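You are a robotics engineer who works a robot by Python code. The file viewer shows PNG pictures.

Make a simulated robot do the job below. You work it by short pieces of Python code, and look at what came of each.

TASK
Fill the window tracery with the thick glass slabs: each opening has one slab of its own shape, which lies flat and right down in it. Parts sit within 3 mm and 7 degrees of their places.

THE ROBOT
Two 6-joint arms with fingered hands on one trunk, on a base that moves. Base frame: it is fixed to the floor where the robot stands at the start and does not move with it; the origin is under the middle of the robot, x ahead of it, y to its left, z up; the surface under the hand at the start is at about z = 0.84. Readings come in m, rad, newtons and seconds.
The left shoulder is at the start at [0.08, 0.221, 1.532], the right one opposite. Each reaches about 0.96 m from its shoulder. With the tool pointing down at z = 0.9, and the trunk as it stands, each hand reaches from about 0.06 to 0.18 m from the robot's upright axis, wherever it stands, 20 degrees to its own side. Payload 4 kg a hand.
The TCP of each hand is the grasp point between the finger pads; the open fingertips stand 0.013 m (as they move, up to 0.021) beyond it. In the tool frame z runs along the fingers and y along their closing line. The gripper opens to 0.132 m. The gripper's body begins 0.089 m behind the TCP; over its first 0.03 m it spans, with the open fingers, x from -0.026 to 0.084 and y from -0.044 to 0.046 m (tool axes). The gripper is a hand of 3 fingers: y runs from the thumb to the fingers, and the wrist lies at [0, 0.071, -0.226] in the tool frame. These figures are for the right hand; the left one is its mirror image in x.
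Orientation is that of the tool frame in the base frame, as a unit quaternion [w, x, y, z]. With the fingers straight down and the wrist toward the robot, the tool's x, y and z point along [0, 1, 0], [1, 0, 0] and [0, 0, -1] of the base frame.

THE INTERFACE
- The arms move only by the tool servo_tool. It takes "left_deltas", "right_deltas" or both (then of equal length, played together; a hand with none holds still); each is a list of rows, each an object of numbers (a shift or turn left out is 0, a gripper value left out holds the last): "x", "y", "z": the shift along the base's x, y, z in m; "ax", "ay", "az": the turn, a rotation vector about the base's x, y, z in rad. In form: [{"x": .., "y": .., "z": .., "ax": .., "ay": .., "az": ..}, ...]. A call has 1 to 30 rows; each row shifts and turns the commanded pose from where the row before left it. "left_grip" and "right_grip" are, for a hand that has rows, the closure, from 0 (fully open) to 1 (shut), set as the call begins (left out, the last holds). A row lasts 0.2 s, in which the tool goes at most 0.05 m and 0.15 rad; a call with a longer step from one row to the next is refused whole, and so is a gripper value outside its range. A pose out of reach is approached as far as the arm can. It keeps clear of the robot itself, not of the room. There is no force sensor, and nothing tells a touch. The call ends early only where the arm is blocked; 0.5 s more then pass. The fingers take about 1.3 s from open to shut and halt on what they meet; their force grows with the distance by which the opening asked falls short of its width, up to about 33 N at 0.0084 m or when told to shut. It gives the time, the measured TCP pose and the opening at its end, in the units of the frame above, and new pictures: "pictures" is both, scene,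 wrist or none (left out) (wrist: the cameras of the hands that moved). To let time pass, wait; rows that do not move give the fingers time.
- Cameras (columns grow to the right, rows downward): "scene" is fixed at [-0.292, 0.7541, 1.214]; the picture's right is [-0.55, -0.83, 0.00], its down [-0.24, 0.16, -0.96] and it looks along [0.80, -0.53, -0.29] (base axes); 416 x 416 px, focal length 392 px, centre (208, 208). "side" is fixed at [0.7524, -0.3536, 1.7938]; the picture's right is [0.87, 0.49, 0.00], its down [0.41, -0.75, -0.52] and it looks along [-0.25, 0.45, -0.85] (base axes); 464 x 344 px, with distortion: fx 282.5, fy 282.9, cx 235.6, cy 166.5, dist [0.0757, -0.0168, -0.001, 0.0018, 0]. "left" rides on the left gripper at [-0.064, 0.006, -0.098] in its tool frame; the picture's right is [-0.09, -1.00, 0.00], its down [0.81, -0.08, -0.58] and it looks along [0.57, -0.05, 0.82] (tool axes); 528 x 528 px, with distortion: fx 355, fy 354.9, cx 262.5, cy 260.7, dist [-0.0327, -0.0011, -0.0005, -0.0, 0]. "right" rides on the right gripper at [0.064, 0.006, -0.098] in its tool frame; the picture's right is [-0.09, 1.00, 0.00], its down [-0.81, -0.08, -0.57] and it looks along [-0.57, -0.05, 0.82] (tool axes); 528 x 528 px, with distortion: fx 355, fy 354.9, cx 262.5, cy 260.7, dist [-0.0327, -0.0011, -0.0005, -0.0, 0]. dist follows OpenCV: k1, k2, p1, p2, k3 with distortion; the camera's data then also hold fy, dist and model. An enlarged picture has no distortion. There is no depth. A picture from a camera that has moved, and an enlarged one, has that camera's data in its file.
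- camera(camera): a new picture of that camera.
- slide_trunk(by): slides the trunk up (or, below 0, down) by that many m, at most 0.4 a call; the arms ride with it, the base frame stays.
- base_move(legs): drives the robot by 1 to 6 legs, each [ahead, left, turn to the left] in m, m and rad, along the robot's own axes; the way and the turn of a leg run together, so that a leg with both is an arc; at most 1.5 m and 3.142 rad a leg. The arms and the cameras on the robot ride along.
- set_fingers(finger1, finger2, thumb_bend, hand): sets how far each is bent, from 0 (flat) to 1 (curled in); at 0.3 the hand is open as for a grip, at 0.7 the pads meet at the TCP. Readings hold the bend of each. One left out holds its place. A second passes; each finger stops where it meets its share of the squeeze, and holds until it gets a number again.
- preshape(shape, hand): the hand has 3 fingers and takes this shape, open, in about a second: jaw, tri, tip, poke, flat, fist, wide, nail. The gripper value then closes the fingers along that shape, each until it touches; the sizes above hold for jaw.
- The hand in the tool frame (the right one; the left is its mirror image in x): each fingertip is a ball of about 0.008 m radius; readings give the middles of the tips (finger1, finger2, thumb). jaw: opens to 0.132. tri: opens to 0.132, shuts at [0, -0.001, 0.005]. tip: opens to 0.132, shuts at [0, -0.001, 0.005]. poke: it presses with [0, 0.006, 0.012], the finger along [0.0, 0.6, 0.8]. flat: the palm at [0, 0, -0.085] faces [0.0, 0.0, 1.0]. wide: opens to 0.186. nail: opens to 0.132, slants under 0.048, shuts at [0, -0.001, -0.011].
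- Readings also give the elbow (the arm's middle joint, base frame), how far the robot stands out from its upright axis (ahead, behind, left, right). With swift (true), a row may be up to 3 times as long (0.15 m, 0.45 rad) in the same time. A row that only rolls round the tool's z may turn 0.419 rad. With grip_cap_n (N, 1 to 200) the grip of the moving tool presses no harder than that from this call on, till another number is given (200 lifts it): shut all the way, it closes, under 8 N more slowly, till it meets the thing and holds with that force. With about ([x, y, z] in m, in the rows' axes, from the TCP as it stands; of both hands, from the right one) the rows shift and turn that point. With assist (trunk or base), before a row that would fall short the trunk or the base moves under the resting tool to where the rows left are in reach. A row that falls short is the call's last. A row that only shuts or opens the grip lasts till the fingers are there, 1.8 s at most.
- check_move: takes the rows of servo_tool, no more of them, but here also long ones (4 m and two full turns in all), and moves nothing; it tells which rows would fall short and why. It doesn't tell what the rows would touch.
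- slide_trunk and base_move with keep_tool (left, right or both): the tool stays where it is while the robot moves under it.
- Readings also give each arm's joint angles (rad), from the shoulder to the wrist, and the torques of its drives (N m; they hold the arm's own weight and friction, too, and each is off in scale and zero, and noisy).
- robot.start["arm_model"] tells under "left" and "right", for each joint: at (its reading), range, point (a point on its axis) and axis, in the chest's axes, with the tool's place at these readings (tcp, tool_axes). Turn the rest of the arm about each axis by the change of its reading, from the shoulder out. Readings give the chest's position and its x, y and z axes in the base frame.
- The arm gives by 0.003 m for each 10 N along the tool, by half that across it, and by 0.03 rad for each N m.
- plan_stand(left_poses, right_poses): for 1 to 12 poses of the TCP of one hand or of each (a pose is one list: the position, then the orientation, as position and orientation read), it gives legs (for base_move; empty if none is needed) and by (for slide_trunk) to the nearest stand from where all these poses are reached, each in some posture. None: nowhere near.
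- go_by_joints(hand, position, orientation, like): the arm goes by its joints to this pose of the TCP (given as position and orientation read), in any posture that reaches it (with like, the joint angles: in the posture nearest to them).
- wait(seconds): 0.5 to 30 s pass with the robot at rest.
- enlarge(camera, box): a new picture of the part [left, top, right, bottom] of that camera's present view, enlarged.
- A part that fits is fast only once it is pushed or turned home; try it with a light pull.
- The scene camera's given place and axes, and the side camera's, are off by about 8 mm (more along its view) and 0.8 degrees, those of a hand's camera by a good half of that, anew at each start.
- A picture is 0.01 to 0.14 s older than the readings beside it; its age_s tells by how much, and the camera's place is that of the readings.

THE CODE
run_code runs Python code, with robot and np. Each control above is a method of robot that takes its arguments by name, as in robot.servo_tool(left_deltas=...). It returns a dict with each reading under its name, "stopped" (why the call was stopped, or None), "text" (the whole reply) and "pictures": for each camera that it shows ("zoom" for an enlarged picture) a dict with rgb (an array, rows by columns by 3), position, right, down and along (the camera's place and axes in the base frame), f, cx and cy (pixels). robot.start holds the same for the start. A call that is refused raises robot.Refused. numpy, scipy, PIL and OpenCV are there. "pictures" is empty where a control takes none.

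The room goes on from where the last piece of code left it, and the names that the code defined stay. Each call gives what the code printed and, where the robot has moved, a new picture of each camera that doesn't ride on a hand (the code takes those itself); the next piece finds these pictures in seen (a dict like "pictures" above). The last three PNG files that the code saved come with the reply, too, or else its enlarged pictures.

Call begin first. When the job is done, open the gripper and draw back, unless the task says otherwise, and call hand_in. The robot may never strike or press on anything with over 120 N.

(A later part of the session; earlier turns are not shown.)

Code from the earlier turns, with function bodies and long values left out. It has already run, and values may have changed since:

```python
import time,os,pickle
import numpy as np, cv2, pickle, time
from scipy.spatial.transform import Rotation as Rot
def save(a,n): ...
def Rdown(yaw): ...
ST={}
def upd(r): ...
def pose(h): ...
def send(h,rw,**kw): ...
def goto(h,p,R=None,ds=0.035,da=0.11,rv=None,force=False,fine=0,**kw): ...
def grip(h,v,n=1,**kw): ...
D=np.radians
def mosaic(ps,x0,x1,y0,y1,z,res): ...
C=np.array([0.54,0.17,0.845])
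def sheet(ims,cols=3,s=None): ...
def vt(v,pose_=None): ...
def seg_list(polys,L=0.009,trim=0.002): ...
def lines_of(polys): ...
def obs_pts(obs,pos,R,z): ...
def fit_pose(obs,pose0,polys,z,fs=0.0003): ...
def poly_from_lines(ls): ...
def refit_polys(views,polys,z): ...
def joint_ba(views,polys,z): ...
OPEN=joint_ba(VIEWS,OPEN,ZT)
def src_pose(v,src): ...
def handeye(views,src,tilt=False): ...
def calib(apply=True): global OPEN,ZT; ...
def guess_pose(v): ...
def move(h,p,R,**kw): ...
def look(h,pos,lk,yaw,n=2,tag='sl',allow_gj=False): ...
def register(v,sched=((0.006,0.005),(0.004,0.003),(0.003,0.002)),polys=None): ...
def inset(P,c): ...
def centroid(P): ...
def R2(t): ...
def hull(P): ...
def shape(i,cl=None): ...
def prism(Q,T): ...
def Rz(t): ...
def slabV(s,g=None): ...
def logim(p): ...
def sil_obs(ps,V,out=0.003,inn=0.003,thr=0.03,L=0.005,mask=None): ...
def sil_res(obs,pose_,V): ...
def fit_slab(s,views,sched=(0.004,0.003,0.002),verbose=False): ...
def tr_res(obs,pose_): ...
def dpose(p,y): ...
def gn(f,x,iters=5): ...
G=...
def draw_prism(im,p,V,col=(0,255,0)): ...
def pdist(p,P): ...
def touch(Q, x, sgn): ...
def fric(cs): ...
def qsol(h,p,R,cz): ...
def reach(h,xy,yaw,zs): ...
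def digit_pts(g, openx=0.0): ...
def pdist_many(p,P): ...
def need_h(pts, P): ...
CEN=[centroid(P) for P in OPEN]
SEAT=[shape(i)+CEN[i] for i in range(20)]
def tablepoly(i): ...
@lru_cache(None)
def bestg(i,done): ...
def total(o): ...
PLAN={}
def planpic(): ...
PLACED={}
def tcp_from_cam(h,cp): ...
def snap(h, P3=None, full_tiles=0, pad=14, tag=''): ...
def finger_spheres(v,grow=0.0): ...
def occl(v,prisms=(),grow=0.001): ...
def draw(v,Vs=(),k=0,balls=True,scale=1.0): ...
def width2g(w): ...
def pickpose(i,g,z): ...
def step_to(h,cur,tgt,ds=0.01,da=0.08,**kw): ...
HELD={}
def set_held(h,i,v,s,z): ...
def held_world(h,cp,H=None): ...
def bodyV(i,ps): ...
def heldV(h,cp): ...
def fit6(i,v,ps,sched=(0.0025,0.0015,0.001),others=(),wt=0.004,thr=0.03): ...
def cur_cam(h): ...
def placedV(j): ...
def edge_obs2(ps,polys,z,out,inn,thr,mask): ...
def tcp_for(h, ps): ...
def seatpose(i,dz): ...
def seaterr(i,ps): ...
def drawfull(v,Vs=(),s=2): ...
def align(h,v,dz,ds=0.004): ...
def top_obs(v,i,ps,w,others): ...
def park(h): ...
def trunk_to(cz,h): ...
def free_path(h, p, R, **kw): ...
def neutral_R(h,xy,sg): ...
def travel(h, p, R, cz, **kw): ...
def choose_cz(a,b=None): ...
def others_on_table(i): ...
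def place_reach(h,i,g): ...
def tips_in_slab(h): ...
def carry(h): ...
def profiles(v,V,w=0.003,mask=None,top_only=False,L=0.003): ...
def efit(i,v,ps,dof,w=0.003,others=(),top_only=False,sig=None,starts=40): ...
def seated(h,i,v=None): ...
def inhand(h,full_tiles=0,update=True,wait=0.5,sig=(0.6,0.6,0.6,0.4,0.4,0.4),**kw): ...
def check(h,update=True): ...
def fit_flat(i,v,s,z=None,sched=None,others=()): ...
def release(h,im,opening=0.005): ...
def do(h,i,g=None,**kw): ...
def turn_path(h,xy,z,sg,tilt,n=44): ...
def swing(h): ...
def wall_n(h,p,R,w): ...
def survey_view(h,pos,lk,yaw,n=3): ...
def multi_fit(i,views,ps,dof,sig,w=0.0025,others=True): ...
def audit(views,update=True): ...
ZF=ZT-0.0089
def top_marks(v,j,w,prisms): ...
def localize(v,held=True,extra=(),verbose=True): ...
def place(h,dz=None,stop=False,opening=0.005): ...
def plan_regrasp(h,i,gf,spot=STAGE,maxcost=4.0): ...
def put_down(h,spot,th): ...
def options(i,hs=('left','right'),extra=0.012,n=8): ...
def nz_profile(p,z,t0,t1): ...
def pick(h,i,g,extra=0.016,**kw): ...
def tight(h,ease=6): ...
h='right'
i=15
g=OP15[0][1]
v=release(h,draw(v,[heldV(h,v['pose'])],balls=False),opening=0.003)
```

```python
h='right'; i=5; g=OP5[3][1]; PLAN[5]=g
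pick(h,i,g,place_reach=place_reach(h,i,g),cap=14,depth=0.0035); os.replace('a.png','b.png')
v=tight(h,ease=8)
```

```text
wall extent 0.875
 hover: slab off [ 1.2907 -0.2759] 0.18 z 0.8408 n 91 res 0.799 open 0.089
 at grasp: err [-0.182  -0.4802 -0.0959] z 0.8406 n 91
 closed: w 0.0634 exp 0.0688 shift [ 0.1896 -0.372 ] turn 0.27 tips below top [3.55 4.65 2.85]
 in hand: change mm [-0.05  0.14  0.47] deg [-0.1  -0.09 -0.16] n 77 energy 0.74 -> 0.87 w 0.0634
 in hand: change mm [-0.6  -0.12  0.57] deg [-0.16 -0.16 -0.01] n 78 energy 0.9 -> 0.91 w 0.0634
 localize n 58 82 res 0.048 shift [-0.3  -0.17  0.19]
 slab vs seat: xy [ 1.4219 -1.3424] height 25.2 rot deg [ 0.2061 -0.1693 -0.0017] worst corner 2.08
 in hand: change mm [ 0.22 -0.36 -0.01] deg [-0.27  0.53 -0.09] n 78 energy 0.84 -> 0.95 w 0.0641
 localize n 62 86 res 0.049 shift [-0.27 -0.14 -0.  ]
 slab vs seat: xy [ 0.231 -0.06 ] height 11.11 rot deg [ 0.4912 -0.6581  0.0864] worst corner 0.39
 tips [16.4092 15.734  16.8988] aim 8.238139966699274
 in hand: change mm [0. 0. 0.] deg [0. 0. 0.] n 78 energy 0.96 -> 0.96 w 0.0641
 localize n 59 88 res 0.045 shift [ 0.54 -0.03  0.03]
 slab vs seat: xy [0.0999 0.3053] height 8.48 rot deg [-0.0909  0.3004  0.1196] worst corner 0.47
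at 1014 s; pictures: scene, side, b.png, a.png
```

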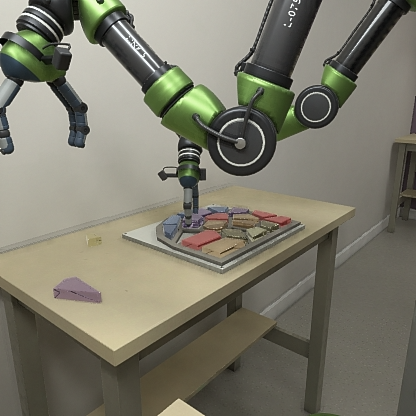

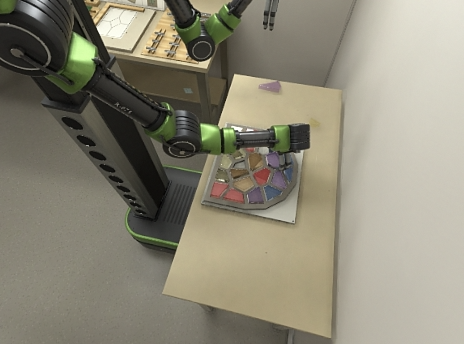

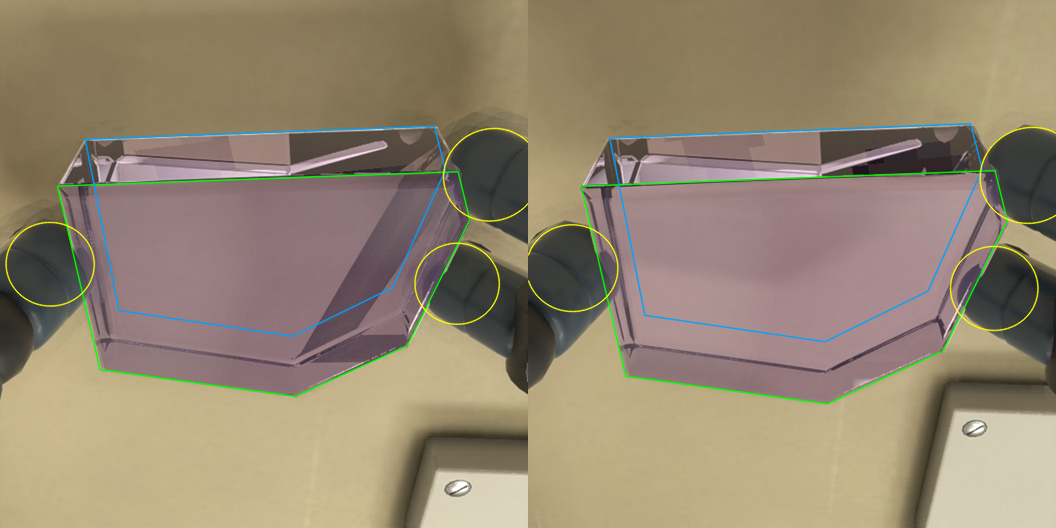

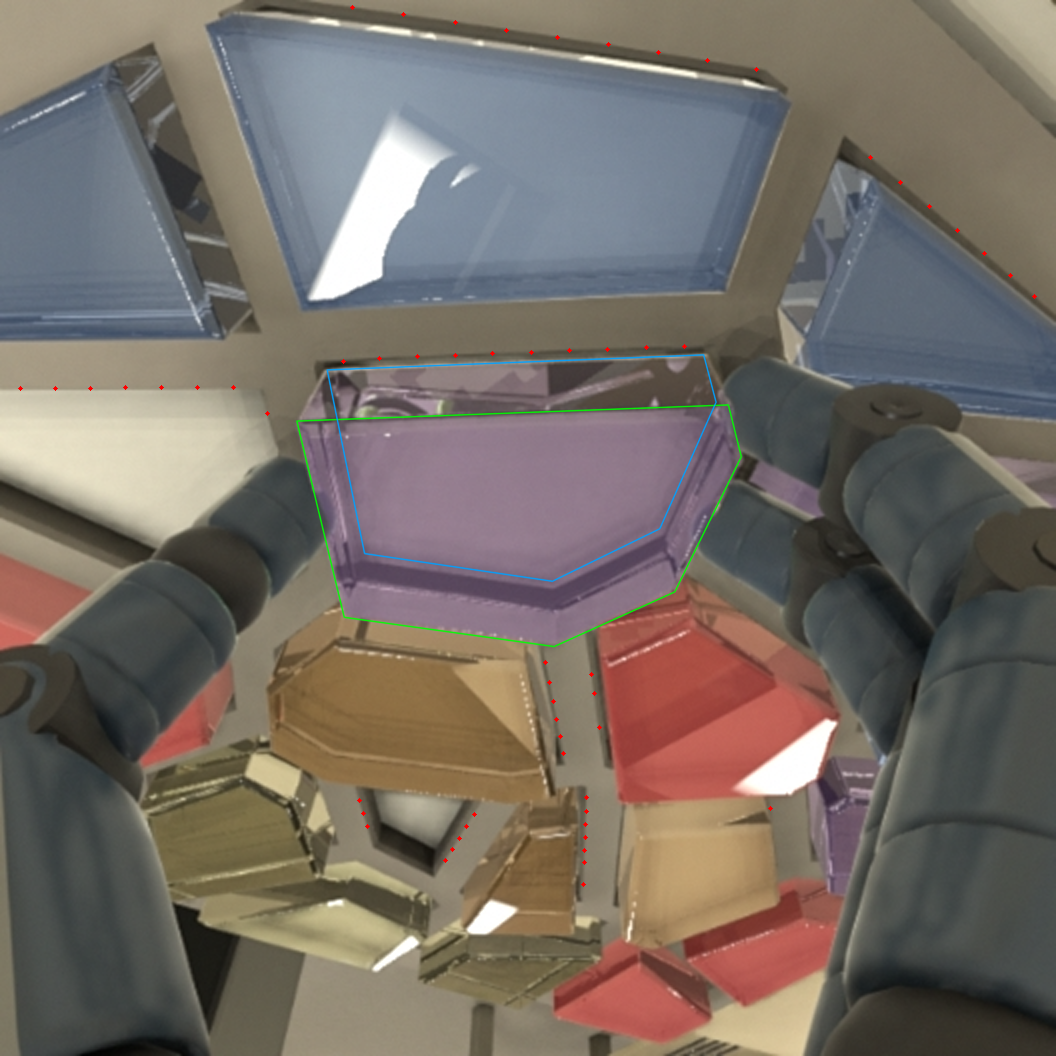

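```python
align(h,v,0.0063,0.002); v=check(h)
assert v['err']<0.0012
v=release(h,draw(v,[heldV(h,v['pose'])],balls=False),opening=0.003)
```

```text
in hand: change mm [0. 0. 0.] deg [0. 0. 0.] n 78 energy 0.97 -> 0.97 w 0.0641
 localize n 59 89 res 0.053 shift [ 0.69  0.74 -0.13]
 slab vs seat: xy [-0.2397 -0.1759] height 5.79 rot deg [-0.1036  0.2753  0.122 ] worst corner 0.47
 localize n 76 99 res 0.024 shift [0.94 0.41 0.81]
 seated: energy flat 0.759 free 0.774 n 66
 slab vs seat: xy [-0.3975  0.409 ] height 0.0 rot deg [ 0.      0.     -0.1766] worst corner 0.71
 slab vs seat: xy [-0.414   0.4433] height 0.1 rot deg [-0.0799  0.3041 -0.2132] worst corner 0.75
at 1020 s; pictures: scene, side, a.png
```

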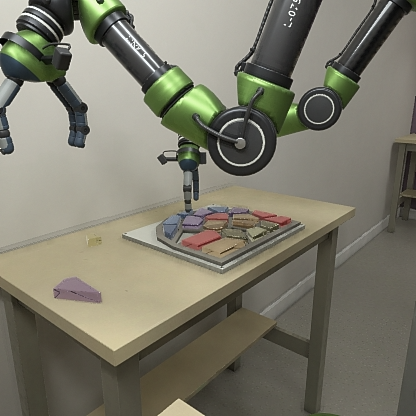

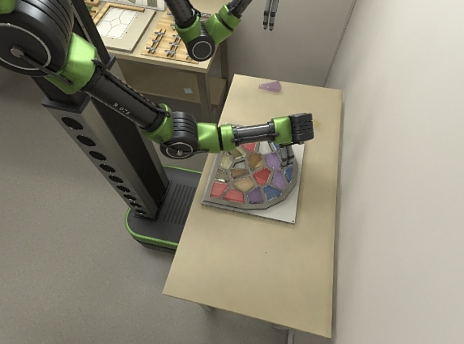

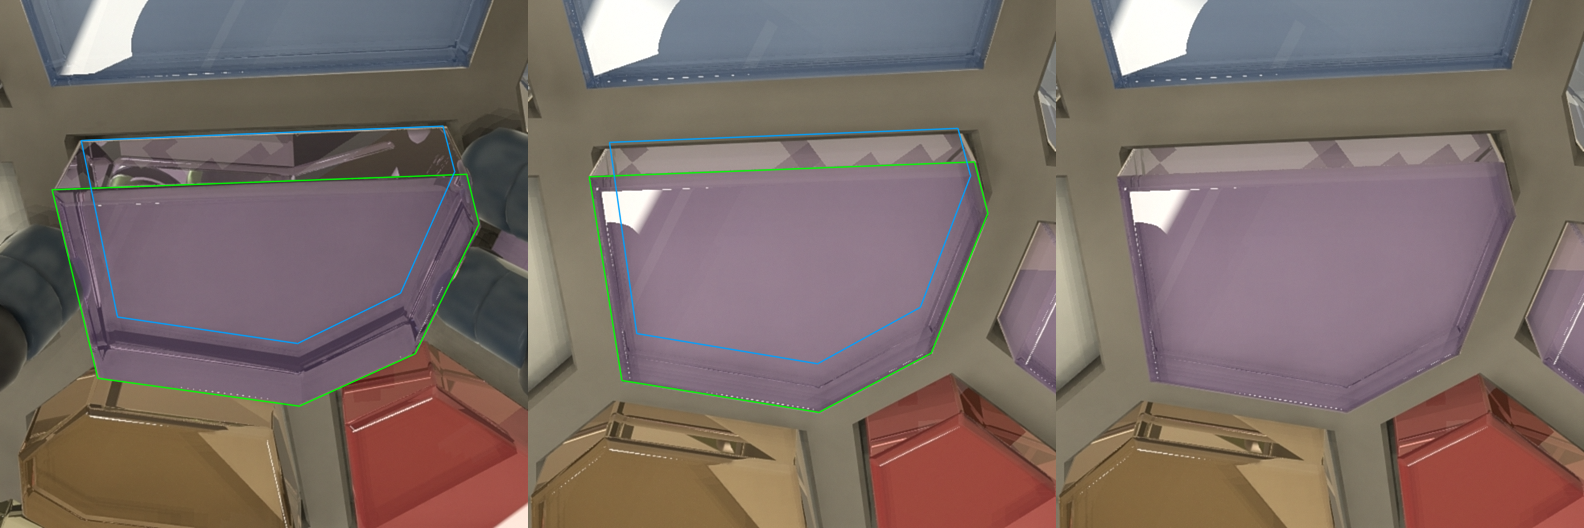

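```python
goto('right',pose('right')[0]+[0,-0.06,0.02]); park('right')
OP12=options(12,('left',),n=5); OP2=options(2,('left',),n=5)
h='left'; i=12; g=PLAN[12]
pick(h,i,g,place_reach=place_reach(h,i,g),cap=10,depth=0.003); os.replace('a.png','b.png')
```

```text
0 left ph 129 cost 1.5 fa 12 w 27 dy -5 mg 6 s 0 wall 0.807 {1.5: (-1, 0.61)} {1.56: (1, 0.65)} {10: [7.0, -1000.0], 13: [-1000.0, 7.0]}
1 left ph 126 cost 2.6 fa 16 w 26 dy -6 mg 5 s -2 wall 0.810 {1.5: (-1, 0.64)} {1.56: (1, 0.7)} {10: [7.0, -1000.0], 13: [-1000.0, 7.0]}
2 left ph 132 cost 2.6 fa 17 w 28 dy -3 mg 5 s 2 wall 0.804 {1.5: (-1, 0.58)} {1.56: (1, 0.59)} {10: [7.0, -1000.0], 13: [-1000.0, 7.0]}
3 left ph 135 cost 3.5 fa 21 w 28 dy -2 mg 6 s 2 wall 0.803 {1.44: (-1, 0.41)} {1.56: (1, 0.52)} {10: [7.0, -1000.0], 13: [-1000.0, 7.0]}
4 left ph 123 cost 4.0 fa 21 w 26 dy -7 mg 5 s -2 wall 0.811 {1.5: (-1, 0.66)} {1.56: (1, 0.76)} {10: [7.0, -1000.0], 13: [-1000.0, 7.0]}
0 left ph 213 cost 2.9 fa 18 w 41 dy 8 mg 15 s 0 wall 0.604 {1.56: (-1, 0.53)} {1.56: (-1, 0.7)} {1: [7.0, -1000.0], 3: [-1000.0, 7.0]}
1 left ph 210 cost 2.9 fa 19 w 41 dy 6 mg 16 s 0 wall 0.601 {1.56: (-1, 0.57)} {1.56: (-1, 0.64)} {1: [7.0, -1000.0], 3: [-1000.0, 7.0]}
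2 left ph 207 cost 4.0 fa 22 w 41 dy 5 mg 18 s 0 wall 0.600 {1.56: (-1, 0.6)} {1.56: (-1, 0.57)} {1: [7.0, -1000.0], 3: [-1000.0, 7.0]}
 wall extent 0.807
 hover: slab off [1.0468 0.5596] -0.02 z 0.8387 n 55 res 0.672 open 0.0479
 at grasp: err [-0.336  -0.2491  1.0185] z 0.8397 n 55
 at grasp: err [ 0.1542 -0.0485 -0.0822] z 0.8392 n 55
 closed: w 0.0235 exp 0.027 shift [ 0.7793 -0.8296] turn -0.43 tips below top [3.4279 3.6279 0.9279]
 in hand: change mm [0.28 0.04 0.38] deg [0.66 0.25 0.11] n 44 energy 0.61 -> 0.7 w 0.0235
at 1041 s; pictures: scene, side, b.png
```

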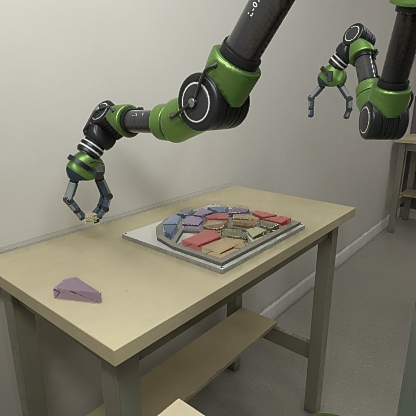

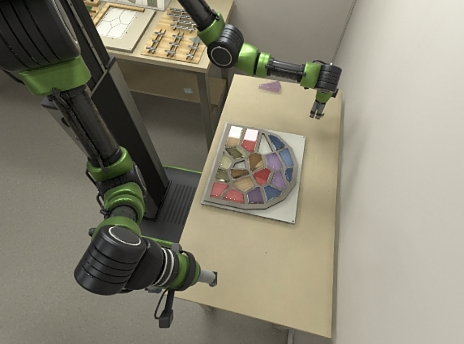

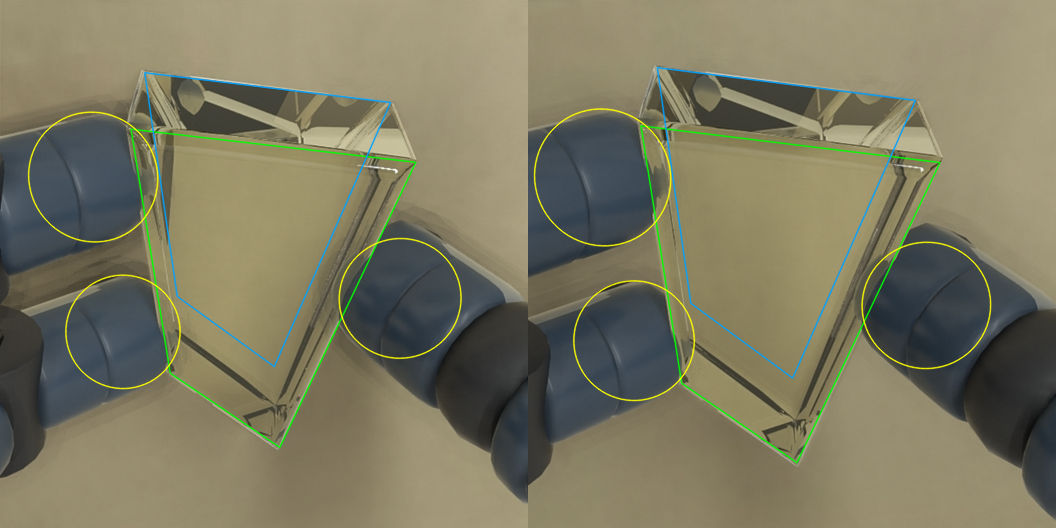

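```python
upd(robot.wait(seconds=0.5)); v=snap(h,heldV(h,cur_cam(h)),0,pad=25); p0=held_world(h,v['pose'])
G['cl']=0.00214
ps,r=fit6(i,v,p0,sched=(0.0015,0.001,0.0007),wt=0.01); Vb=bodyV(i,ps)
G['cl']=0.00225
tp,tR=tcp_from_cam(h,v['pose']); print(tR.T@(ps[0]-p0[0])*1e3,np.degrees(tR.T@Rot.from_matrix(ps[1]@p0[1].T).as_rotvec()),len(r),np.median(np.abs(r))*1e3)
print('tool frame',tR.T@(ps[0]-tp)*1e3,np.degrees(Rot.from_matrix(ps[1]).as_rotvec()))
save(sheet([cv2.resize(a,None,fx=1.4,fy=1.4,interpolation=cv2.INTER_CUBIC) for a in (draw(v,[bodyV(i,p0)],balls=False),draw(v,[Vb],balls=False))],2),'a.png')
```

```text
[-0.5952  0.0858 -1.2772] [0.4144 0.5222 0.0428] 26 0.03174840261518565
tool frame [-1.1254 -0.9912 20.6791] [ -0.38    -1.7544 141.2634]
at 1042 s; pictures: scene, side, a.png
```

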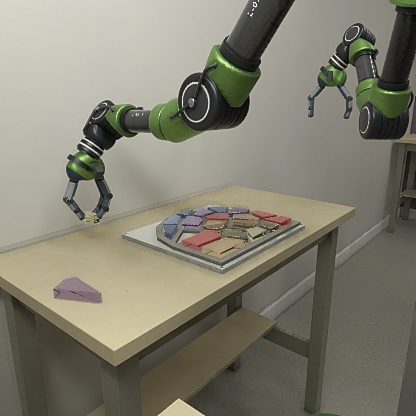

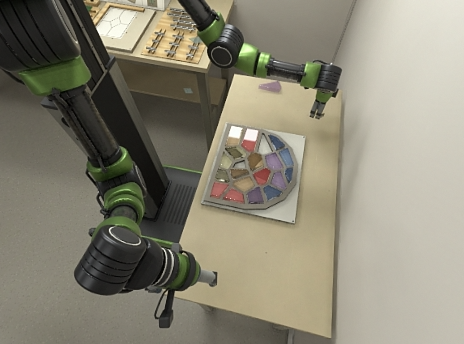

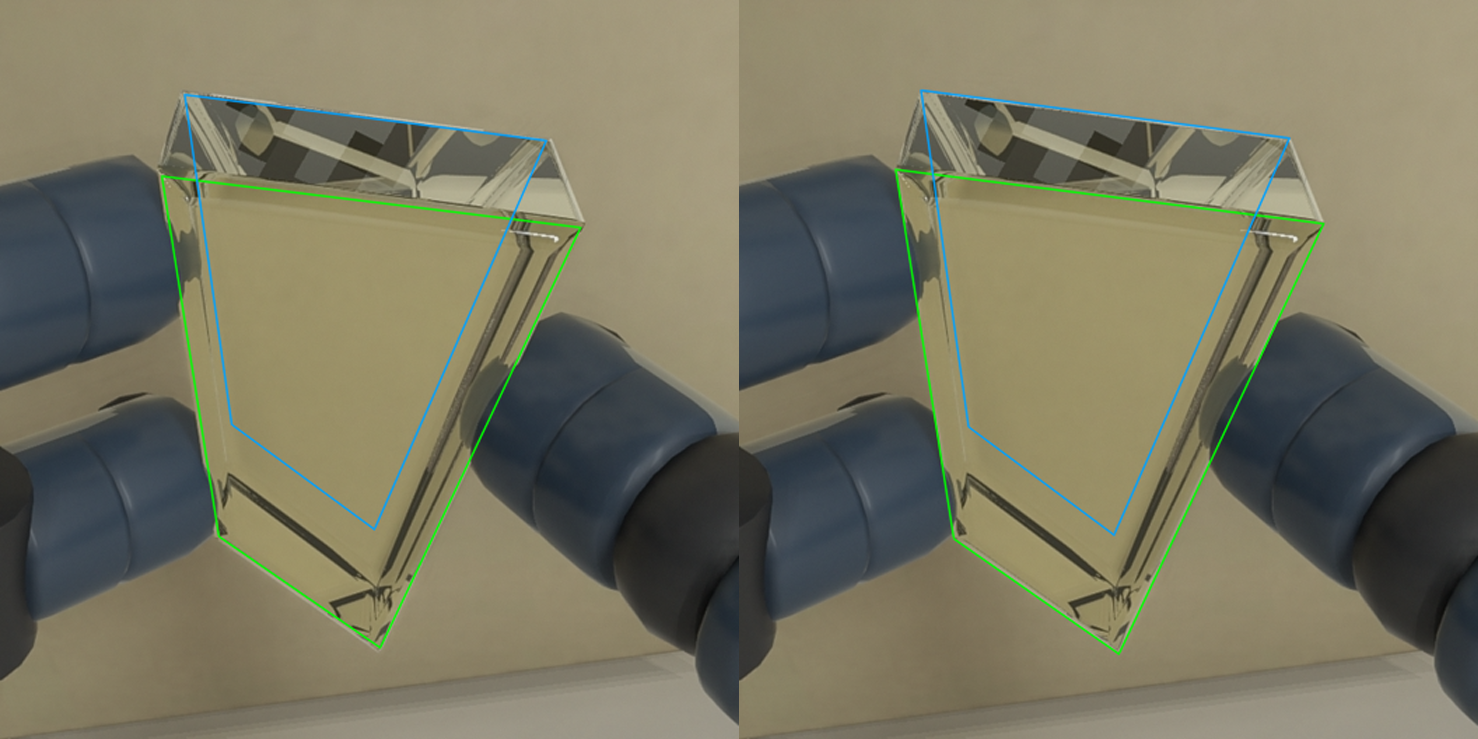

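```python
CLO={}
def shape(i,cl=None): return inset(OPEN[i],CLO.get(i,G['cl']) if cl is None else cl)-centroid(OPEN[i])
HELD[h].update(t=v['pose'][1].T@(ps[0]-v['pose'][0]),R=v['pose'][1].T@ps[1]); best=[]
for cl in (0.00225,0.00232,0.0024,0.00248,0.00256):
    CLO[12]=cl; q,e,e0,n=efit(i,v,ps,[0,1,2,3,4,5],sig=(0.6,0.6,0.6,0.4,0.4,0.4)); d=tR.T@(q[0]-ps[0])*1e3; print(cl,d,round(e0,3),round(e,3)); best.append((np.linalg.norm(d),cl))
CLO[12]=min(best)[1]; SEAT[12]=shape(12)+CEN[12]; print(CLO, tips_in_slab(h)*1e3)
v=tight(h,ease=5)
```

```text
0.00225 [0.0587 0.1581 0.6799] 0.606 0.72
0.00232 [-0.0958  0.1054  0.3796] 0.596 0.718
0.0024 [-0.2455  0.1143  0.0635] 0.641 0.72
0.00248 [-0.1142  0.2575  0.0795] 0.666 0.724
0.00256 [-0.273   0.1648 -0.2085] 0.637 0.717
{12: 0.0024} [[ -5.5423  23.1288  16.2988]
 [-20.8242   5.0295  15.7529]
 [ 10.9572 -16.5504  17.8936]]
 in hand: change mm [-1.   -0.05 -0.27] deg [-0.62 -0.62  0.94] n 42 energy 0.48 -> 0.73 w 0.0246
 localize n 20 69 res 0.045 shift [-0.69  0.34  0.34]
 slab vs seat: xy [-0.7943  0.3961] height 23.78 rot deg [ 1.011  -0.4109 -0.9512] worst corner 1.37
 in hand: change mm [-0.14  0.13  0.14] deg [-0.21 -0.12 -0.27] n 44 energy 0.7 -> 0.78 w 0.0245
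 localize n 17 73 res 0.064 shift [-0.61  0.18  0.18]
 slab vs seat: xy [0.8657 0.0404] height 12.15 rot deg [ 0.2532 -0.0126  0.2073] worst corner 0.95
 in hand: change mm [0. 0. 0.] deg [0. 0. 0.] n 44 energy 0.78 -> 0.78 w 0.0245
 localize n 17 77 res 0.058 shift [-0.25 -1.25  0.31]
 slab vs seat: xy [0.1464 0.3414] height 11.32 rot deg [-0.1251  0.3005 -0.3585] worst corner 0.48
 tips [15.7286 15.5388 16.7704] aim 8.676064517536087
 in hand: change mm [0. 0. 0.] deg [0. 0. 0.] n 44 energy 0.78 -> 0.78 w 0.0245
 localize n 18 75 res 0.05 shift [-1.15 -0.27  0.  ]
 slab vs seat: xy [-0.2359 -0.0715] height 8.88 rot deg [ 0.0586 -0.3479  0.2086] worst corner 0.33
at 1068 s; pictures: scene, side, a.png
```

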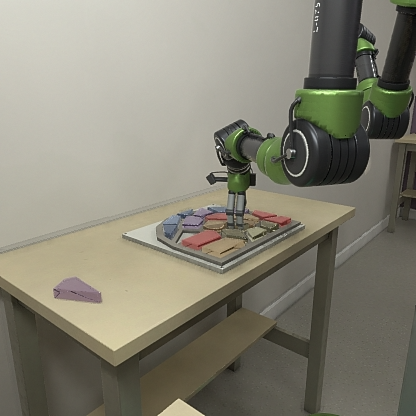

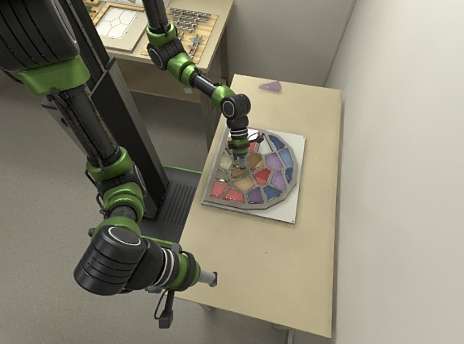

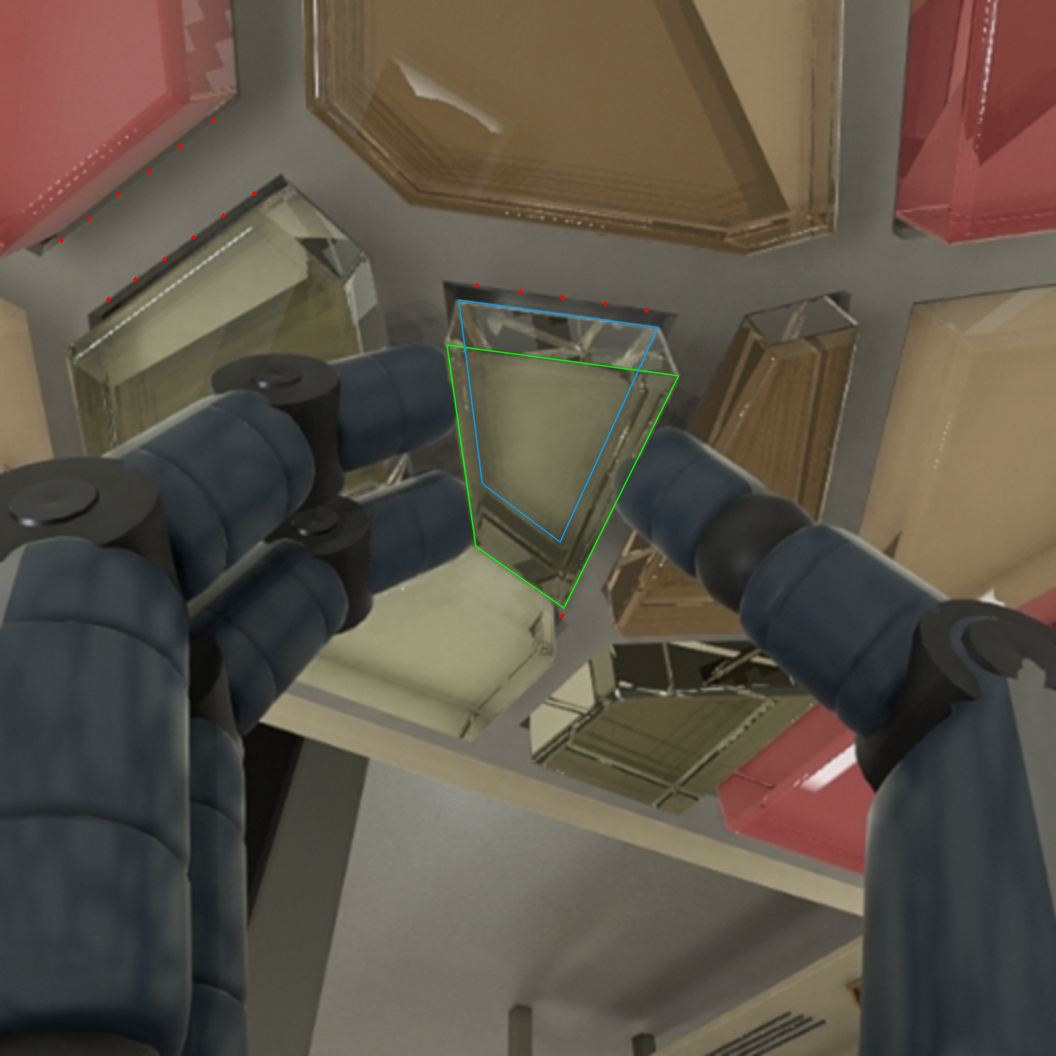

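```python
align(h,v,0.007,0.002); v=check(h)
hz=held_world(h,v['pose'])[0][2]-ZF
assert v['err']<0.001 and hz<0.0085
v=release(h,draw(v,[heldV(h,v['pose'])],balls=False),opening=0.002)
```

```text
in hand: change mm [-0.03  0.33 -0.07] deg [0.05 0.01 0.01] n 43 energy 0.73 -> 0.8 w 0.0248
 localize n 18 71 res 0.054 shift [0.   0.39 0.57]
 slab vs seat: xy [-0.555   0.6166] height 7.7 rot deg [0.253  0.0703 0.2071] worst corner 0.9
 localize n 26 115 res 0.06 shift [-0.05  0.23  0.06]
 seated: energy flat 0.621 free 0.695 n 42
 slab vs seat: xy [0. 0.] height 0.0 rot deg [0. 0. 0.] worst corner 0.0
 slab vs seat: xy [0.9335 0.5363] height 1.73 rot deg [-0.6999 -0.5652 -0.197 ] worst corner 1.15
at 1074 s; pictures: scene, side, a.png
```

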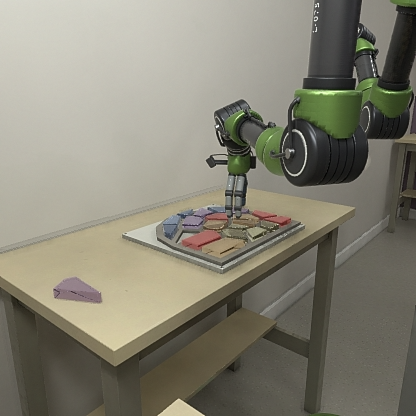

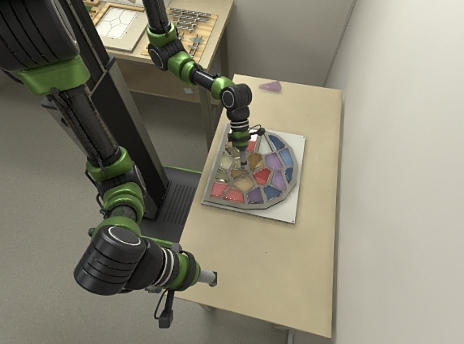

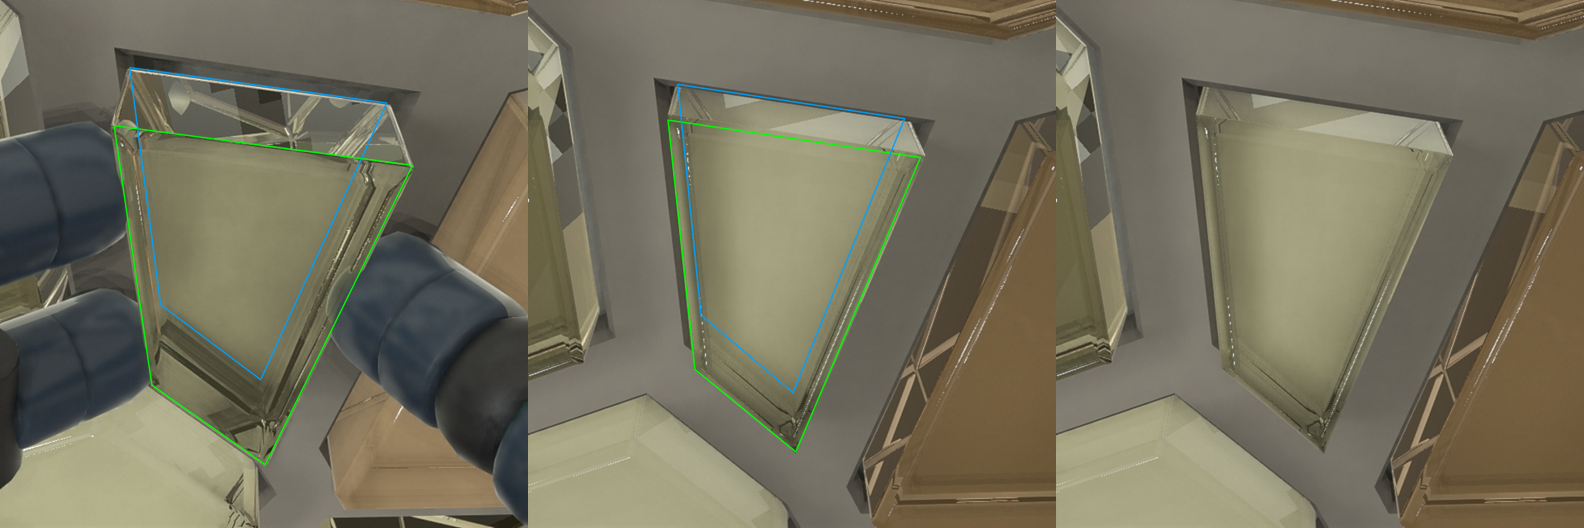

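```python
CLO.clear(); SEAT[12]=shape(12)+CEN[12]
goto(h,pose(h)[0]+[0,0.04,0.03])
grip(h,0.68,grip_cap_n=12); print(ST['left_bend'],np.array(ST['left_fingertips']).ravel()*1e3)
for b in([0.56,0.60,0.58],[0.538,0.578,0.558]):
    upd(robot.set_fingers(finger1=b[0],finger2=b[1],thumb_bend=b[2],hand=h)); print(ST['left_shape'],ST['left_bend'],np.array(ST['left_fingertips']).ravel()*1e3)
upd(robot.preshape(shape='jaw',hand=h)); print(ST['left_shape'],ST['left_width'])
```

```text
[0.57, 0.58, 0.57] [-11.6  28.9   4.6  11.8  27.9   4.8   0.4 -30.    4. ]
fingers [0.56, 0.6, 0.57] [-12.3  30.9   4.9  12.3  25.3   5.3   0.4 -30.    4. ]
fingers [0.53, 0.57, 0.55] [-12.1  35.8   4.6  11.8  31.2   4.4   0.5 -34.    3.9]
jaw 0.1285
at 1079 s; pictures: scene, side
```

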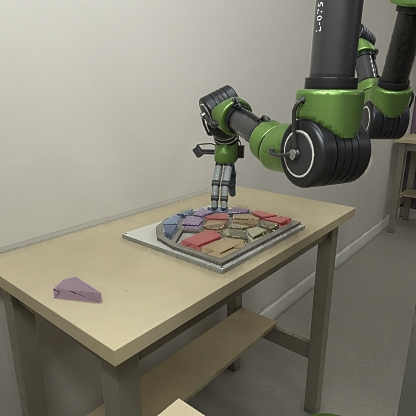

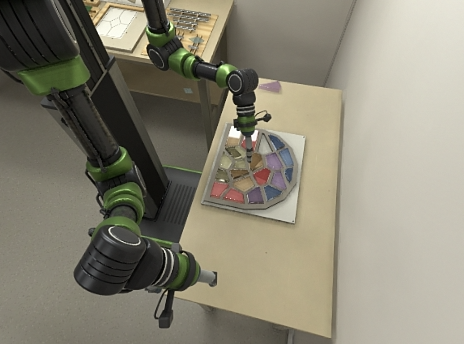

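```python
i=2; g=OP2[0][1]; PLAN[2]=g
pick(h,i,g,place_reach=place_reach(h,i,g),cap=14,depth=0.0036); os.replace('a.png','b.png')
v=tight(h,ease=9)
```

```text
wall extent 0.605
 hover: slab off [-0.6282 -0.0992] 0.0 z 0.8406 n 109 res 0.797 open 0.0639
 at grasp: err [-0.3486  0.145  -0.4801] z 0.8408 n 107
 closed: w 0.0374 exp 0.0411 shift [-1.7947  0.9623] turn 0.36 tips below top [5.7167 5.2167 4.2167]
 in hand: change mm [ 0.   -0.24  0.12] deg [ 0.13 -0.12 -0.13] n 82 energy 0.76 -> 0.83 w 0.0361
 in hand: change mm [ 0.47 -0.24 -0.47] deg [-0.67  0.16  0.02] n 81 energy 0.51 -> 0.86 w 0.0365
 localize n 41 64 res 0.056 shift [-0.38 -0.31 -0.27]
 slab vs seat: xy [-0.8941 -0.4824] height 24.94 rot deg [-0.4392  0.6905 -0.2742] worst corner 1.29
 in hand: change mm [-0.21 -0.18  0.49] deg [-0.7  -0.66 -0.01] n 83 energy 0.62 -> 0.84 w 0.035
 localize n 41 62 res 0.06 shift [ 0.22  0.39 -0.71]
 slab vs seat: xy [-0.1555 -0.3211] height 12.04 rot deg [-0.0103  1.1038  0.2287] worst corner 0.67
 tips [14.8169 14.9963 16.1232] aim 9.403165578704256
 in hand: change mm [ 0.03  0.01 -0.04] deg [-0.11 -0.25 -0.01] n 83 energy 0.83 -> 0.83 w 0.035
 localize n 37 59 res 0.093 shift [ 0.18  0.43 -1.05]
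 slab vs seat: xy [0.1007 0.5204] height 9.68 rot deg [-0.0864 -0.0617  0.2221] worst corner 0.72
at 1119 s; pictures: scene, side, b.png, a.png
```

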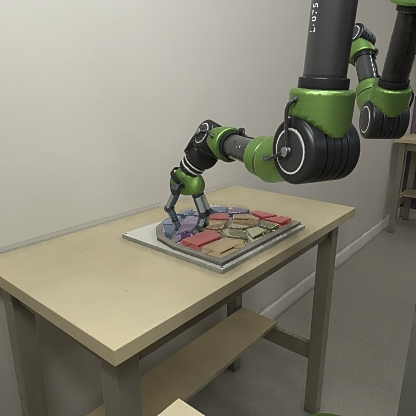

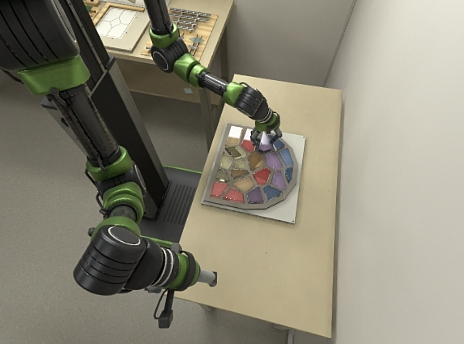

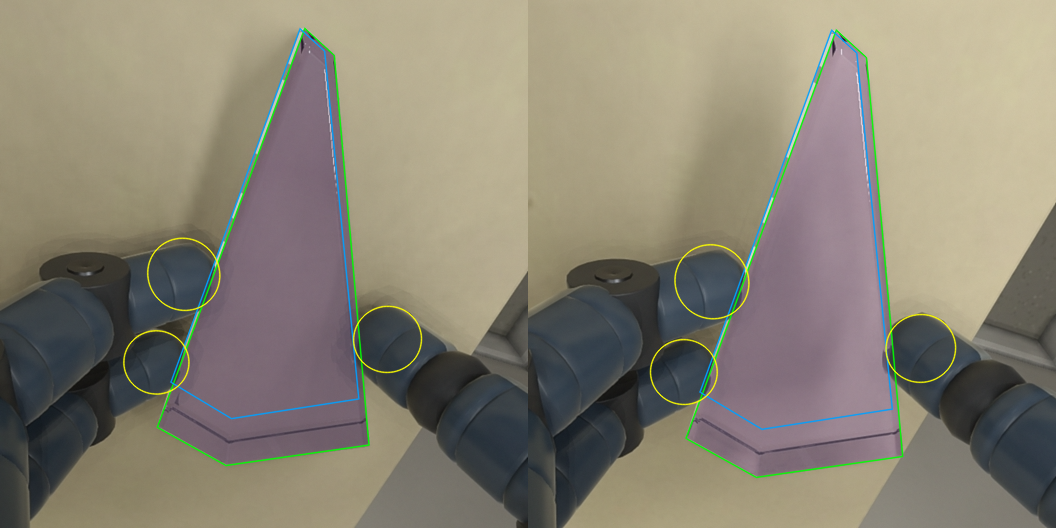

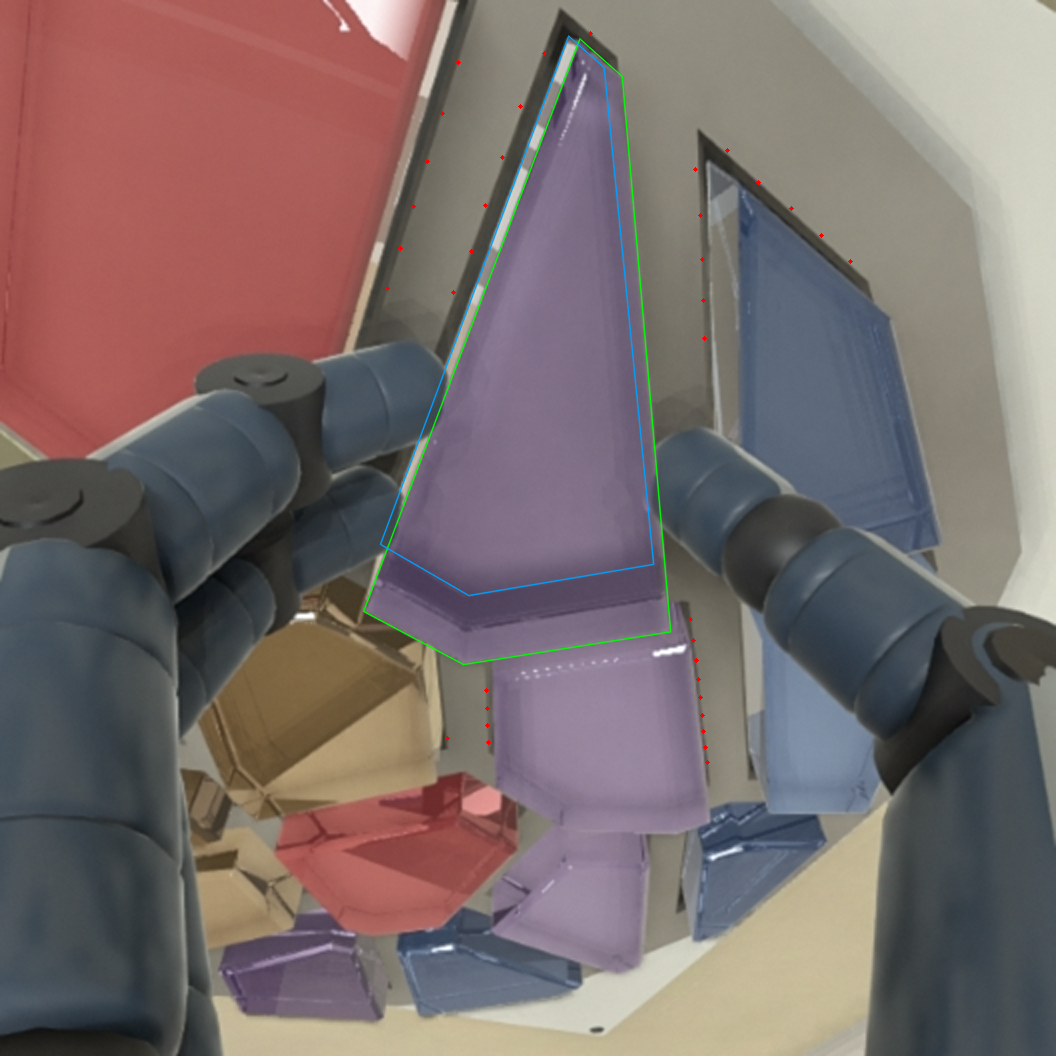

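```python
ps=seatpose(2,0.0073); ps=(ps[0]+[-0.0002,0.0005,0],ps[1])
step_to(h,tcp_from_cam(h,v['pose']),tcp_for(h,ps),0.0015); v=check(h)
grip(h,1.0,n=2,grip_cap_n=5); v=check(h); print(ST['left_bend'],np.array(ST['left_fingertips'])*1e3)
save(draw(v,[heldV(h,v['pose'])],balls=False),'a.png')
```

```text
in hand: change mm [0.09 0.03 0.02] deg [-0.17 -0.13  0.01] n 83 energy 0.84 -> 0.84 w 0.035
 localize n 36 62 res 0.08 shift [ 0.13 -0.13  0.26]
 slab vs seat: xy [0.1797 0.614 ] height 7.1 rot deg [-0.0872 -0.0155 -0.2976] worst corner 0.9
 in hand: change mm [0.26 0.09 0.  ] deg [0.51 0.18 0.06] n 85 energy 0.71 -> 0.83 w 0.0363
 localize n 39 61 res 0.089 shift [ 0.14 -0.19  0.28]
 slab vs seat: xy [0.2682 0.2875] height 7.17 rot deg [ 0.0352 -0.5538 -0.3496] worst corner 0.82
[0.61, 0.56, 0.6] [[-12.2  24.5   5.6]
 [ 12.3  31.3   4.7]
 [ -0.3 -26.5   4.2]]
at 1121 s; pictures: scene, side, a.png
```

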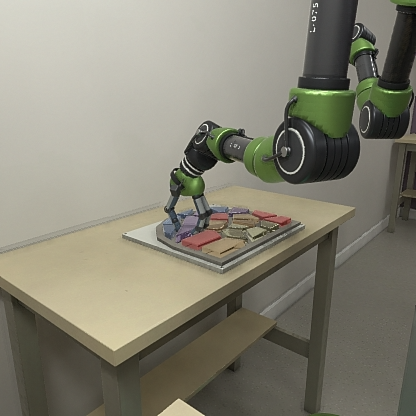

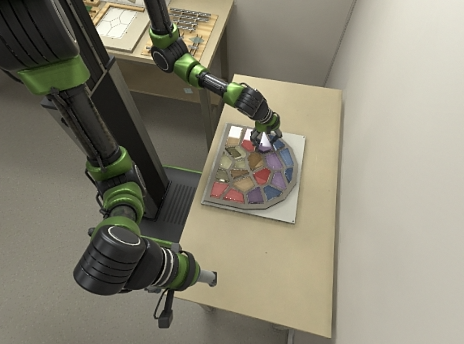

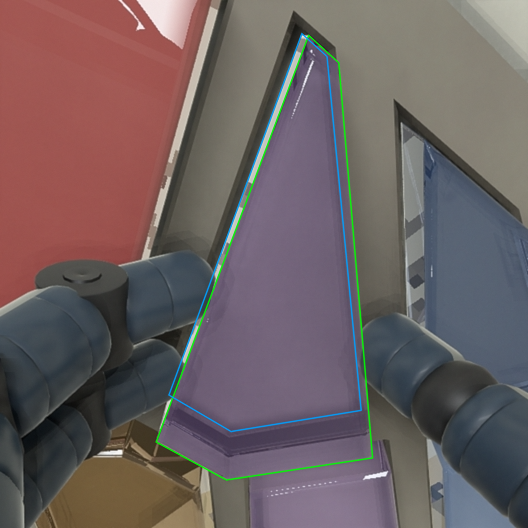

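```python
upd(robot.set_fingers(finger1=0.588,finger2=0.544,thumb_bend=0.578,hand=h)); print(ST['left_bend'],np.array(ST['left_fingertips']).ravel()*1e3)
va=snap(h,bodyV(2,seatpose(2,0)),0,pad=25); a=draw(va,[bodyV(2,seatpose(2,0))],balls=False)
send(h,[dict(z=0.004)]*3+[dict(z=0.012)]*3); del HELD[h]
upd(robot.preshape(shape='jaw',hand=h)); upd(robot.wait(seconds=0.5))
v,ps=seated(h,2); PLACED[2]=ps
save(sheet([a,draw(v,[bodyV(2,ps)],balls=False),v['tiles'][0]['rgb']],3),'a.png')
```

```text
[0.59, 0.55, 0.57] [-11.7  25.9   5.1  12.3  32.5   3.5   0.  -29.    4. ]
 localize n 82 88 res 0.059 shift [-0.23 -0.21  1.09]
 seated: energy flat 0.856 free 0.863 n 78
 slab vs seat: xy [ 0.4009 -0.4576] height 0.0 rot deg [0.     0.     0.2841] worst corner 0.79
 slab vs seat: xy [ 0.4009 -0.4576] height 0.0 rot deg [0.     0.     0.2841] worst corner 0.79
at 1125 s; pictures: scene, side, a.png
```

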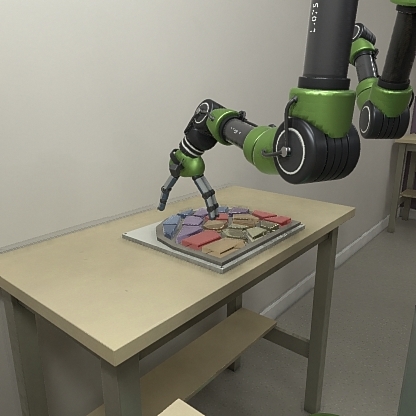

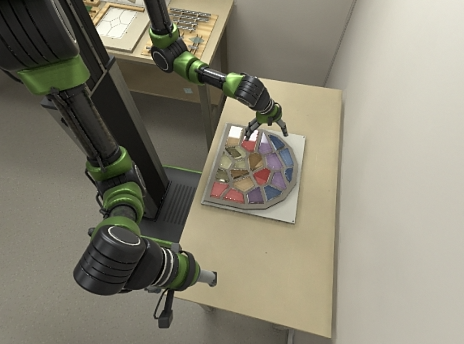

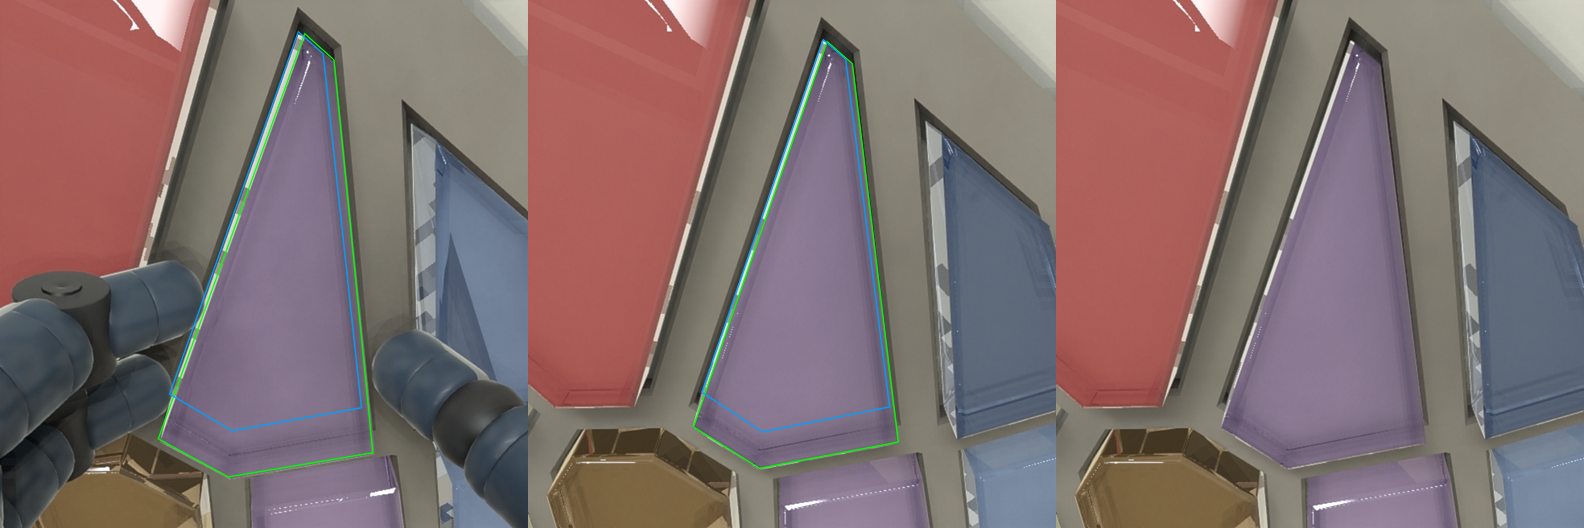

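```python
goto(h,[0.55,0.25,0.99]); upd(robot.preshape(shape='wide',hand=h))
SV=[survey_view(h,*a) for a in [([0.47,0.28,1.11],C,-130),([0.54,0.18,1.15],C,-130),([0.44,0.12,1.12],C,-140)]]
goto(h,[0.55,0.3,0.97],Rdown(D(-125))); swing(h); goto(h,[0.58,0.25,1.0],Rdown(D(140)))
SV+=[survey_view(h,*a) for a in [([0.64,0.28,1.11],C,130),([0.56,0.16,1.16],C,120),([0.65,0.07,1.11],C,120)]]
SV=[v for v in SV if v]; print(len(SV))
audit(SV)
b=(0.33,0.74,-0.06,0.37); save(mosaic(vt(SV[-2]),*b,ZF+G['T'],0.0004),'a.png')
```

```text
localize n 67 0 res 0.049 shift [-0.02  0.1   0.32]
 localize n 148 0 res 0.035 shift [-0.45 -1.62  0.62]
 localize n 119 0 res 0.006 shift [ 0.04 -0.41  0.52]
 localize n 82 0 res 0.015 shift [-0.25  0.45 -0.3 ]
 localize n 122 0 res 0.028 shift [-0.26 -0.67  0.57]
 localize n 99 0 res 0.007 shift [ 0.2  -0.21 -0.31]
6
 0 orB n 427 e 0.58/0.60  xy  0.39  0.52  yaw -0.09  tilt 0.56  corner heights -0.27.. 0.65
 1 reB n 516 e 0.98/0.99  xy -1.08  0.04  yaw  0.04  tilt 0.20  corner heights -0.26.. 0.11
 2 puL n 446 e 0.70/0.70  xy  0.63 -0.72  yaw  0.28  tilt 0.69  corner heights -0.31.. 0.38
 3 blL n 359 e 0.82/0.84  xy  1.28  0.57  yaw  0.20  tilt 0.64  corner heights -0.38.. 0.31
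 4 blG n 371 e 0.81/0.82  xy  0.02  0.33  yaw  0.19  tilt 0.34  corner heights -0.30.. 0.07
 5 puR n 392 e 0.68/0.69  xy -0.30  0.45  yaw -0.15  tilt 0.18  corner heights -0.27..-0.06
 6 blS n 279 e 0.80/0.81  xy  0.45  0.26  yaw  1.13  tilt 0.89  corner heights -0.35.. 0.34
 7 puF n 353 e 0.66/0.67  xy  0.92 -0.89  yaw  0.11  tilt 0.68  corner heights -0.45.. 0.16
 8 reD n 373 e 1.04/1.05  xy  0.50 -0.85  yaw -0.07  tilt 0.17  corner heights -0.23..-0.03
 9 brH n 393 e 0.83/0.84  xy -0.18  0.61  yaw  0.24  tilt 0.49  corner heights -0.44.. 0.13
10 olR n 374 e 0.73/0.74  xy -0.92  0.59  yaw  0.12  tilt 0.00  corner heights  0.00.. 0.00
11 yeM n 334 e 0.50/0.52  xy -0.37  0.80  yaw -0.17  tilt 0.83  corner heights -0.24.. 0.66
12 yeS n 248 e 0.52/0.52  xy  0.03  0.48  yaw -0.48  tilt 1.37  corner heights -0.35.. 0.47
13 brT n 312 e 0.86/0.86  xy  0.92 -0.12  yaw  0.29  tilt 0.00  corner heights  0.00.. 0.00
14 olL n 308 e 0.75/0.75  xy -0.25 -0.13  yaw -0.92  tilt 0.00  corner heights  0.00.. 0.00
15 orS n 371 e 0.62/0.62  xy  0.03 -0.36  yaw -0.59  tilt 0.00  corner heights  0.00.. 0.00
16 blM n 342 e 0.83/0.84  xy -0.49 -0.30  yaw -0.02  tilt 0.36  corner heights -0.25.. 0.10
17 puD n 354 e 0.72/0.73  xy  0.46  0.94  yaw  0.08  tilt 0.54  corner heights -0.37.. 0.22
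18 reM n 362 e 0.87/0.90  xy -0.52 -0.80  yaw  0.39  tilt 0.90  corner heights -0.35.. 0.52
19 reS n 321 e 0.85/0.86  xy  0.25  1.18  yaw -0.00  tilt 0.10  corner heights  0.14.. 0.26
at 1157 s; pictures: scene, side, a.png
```

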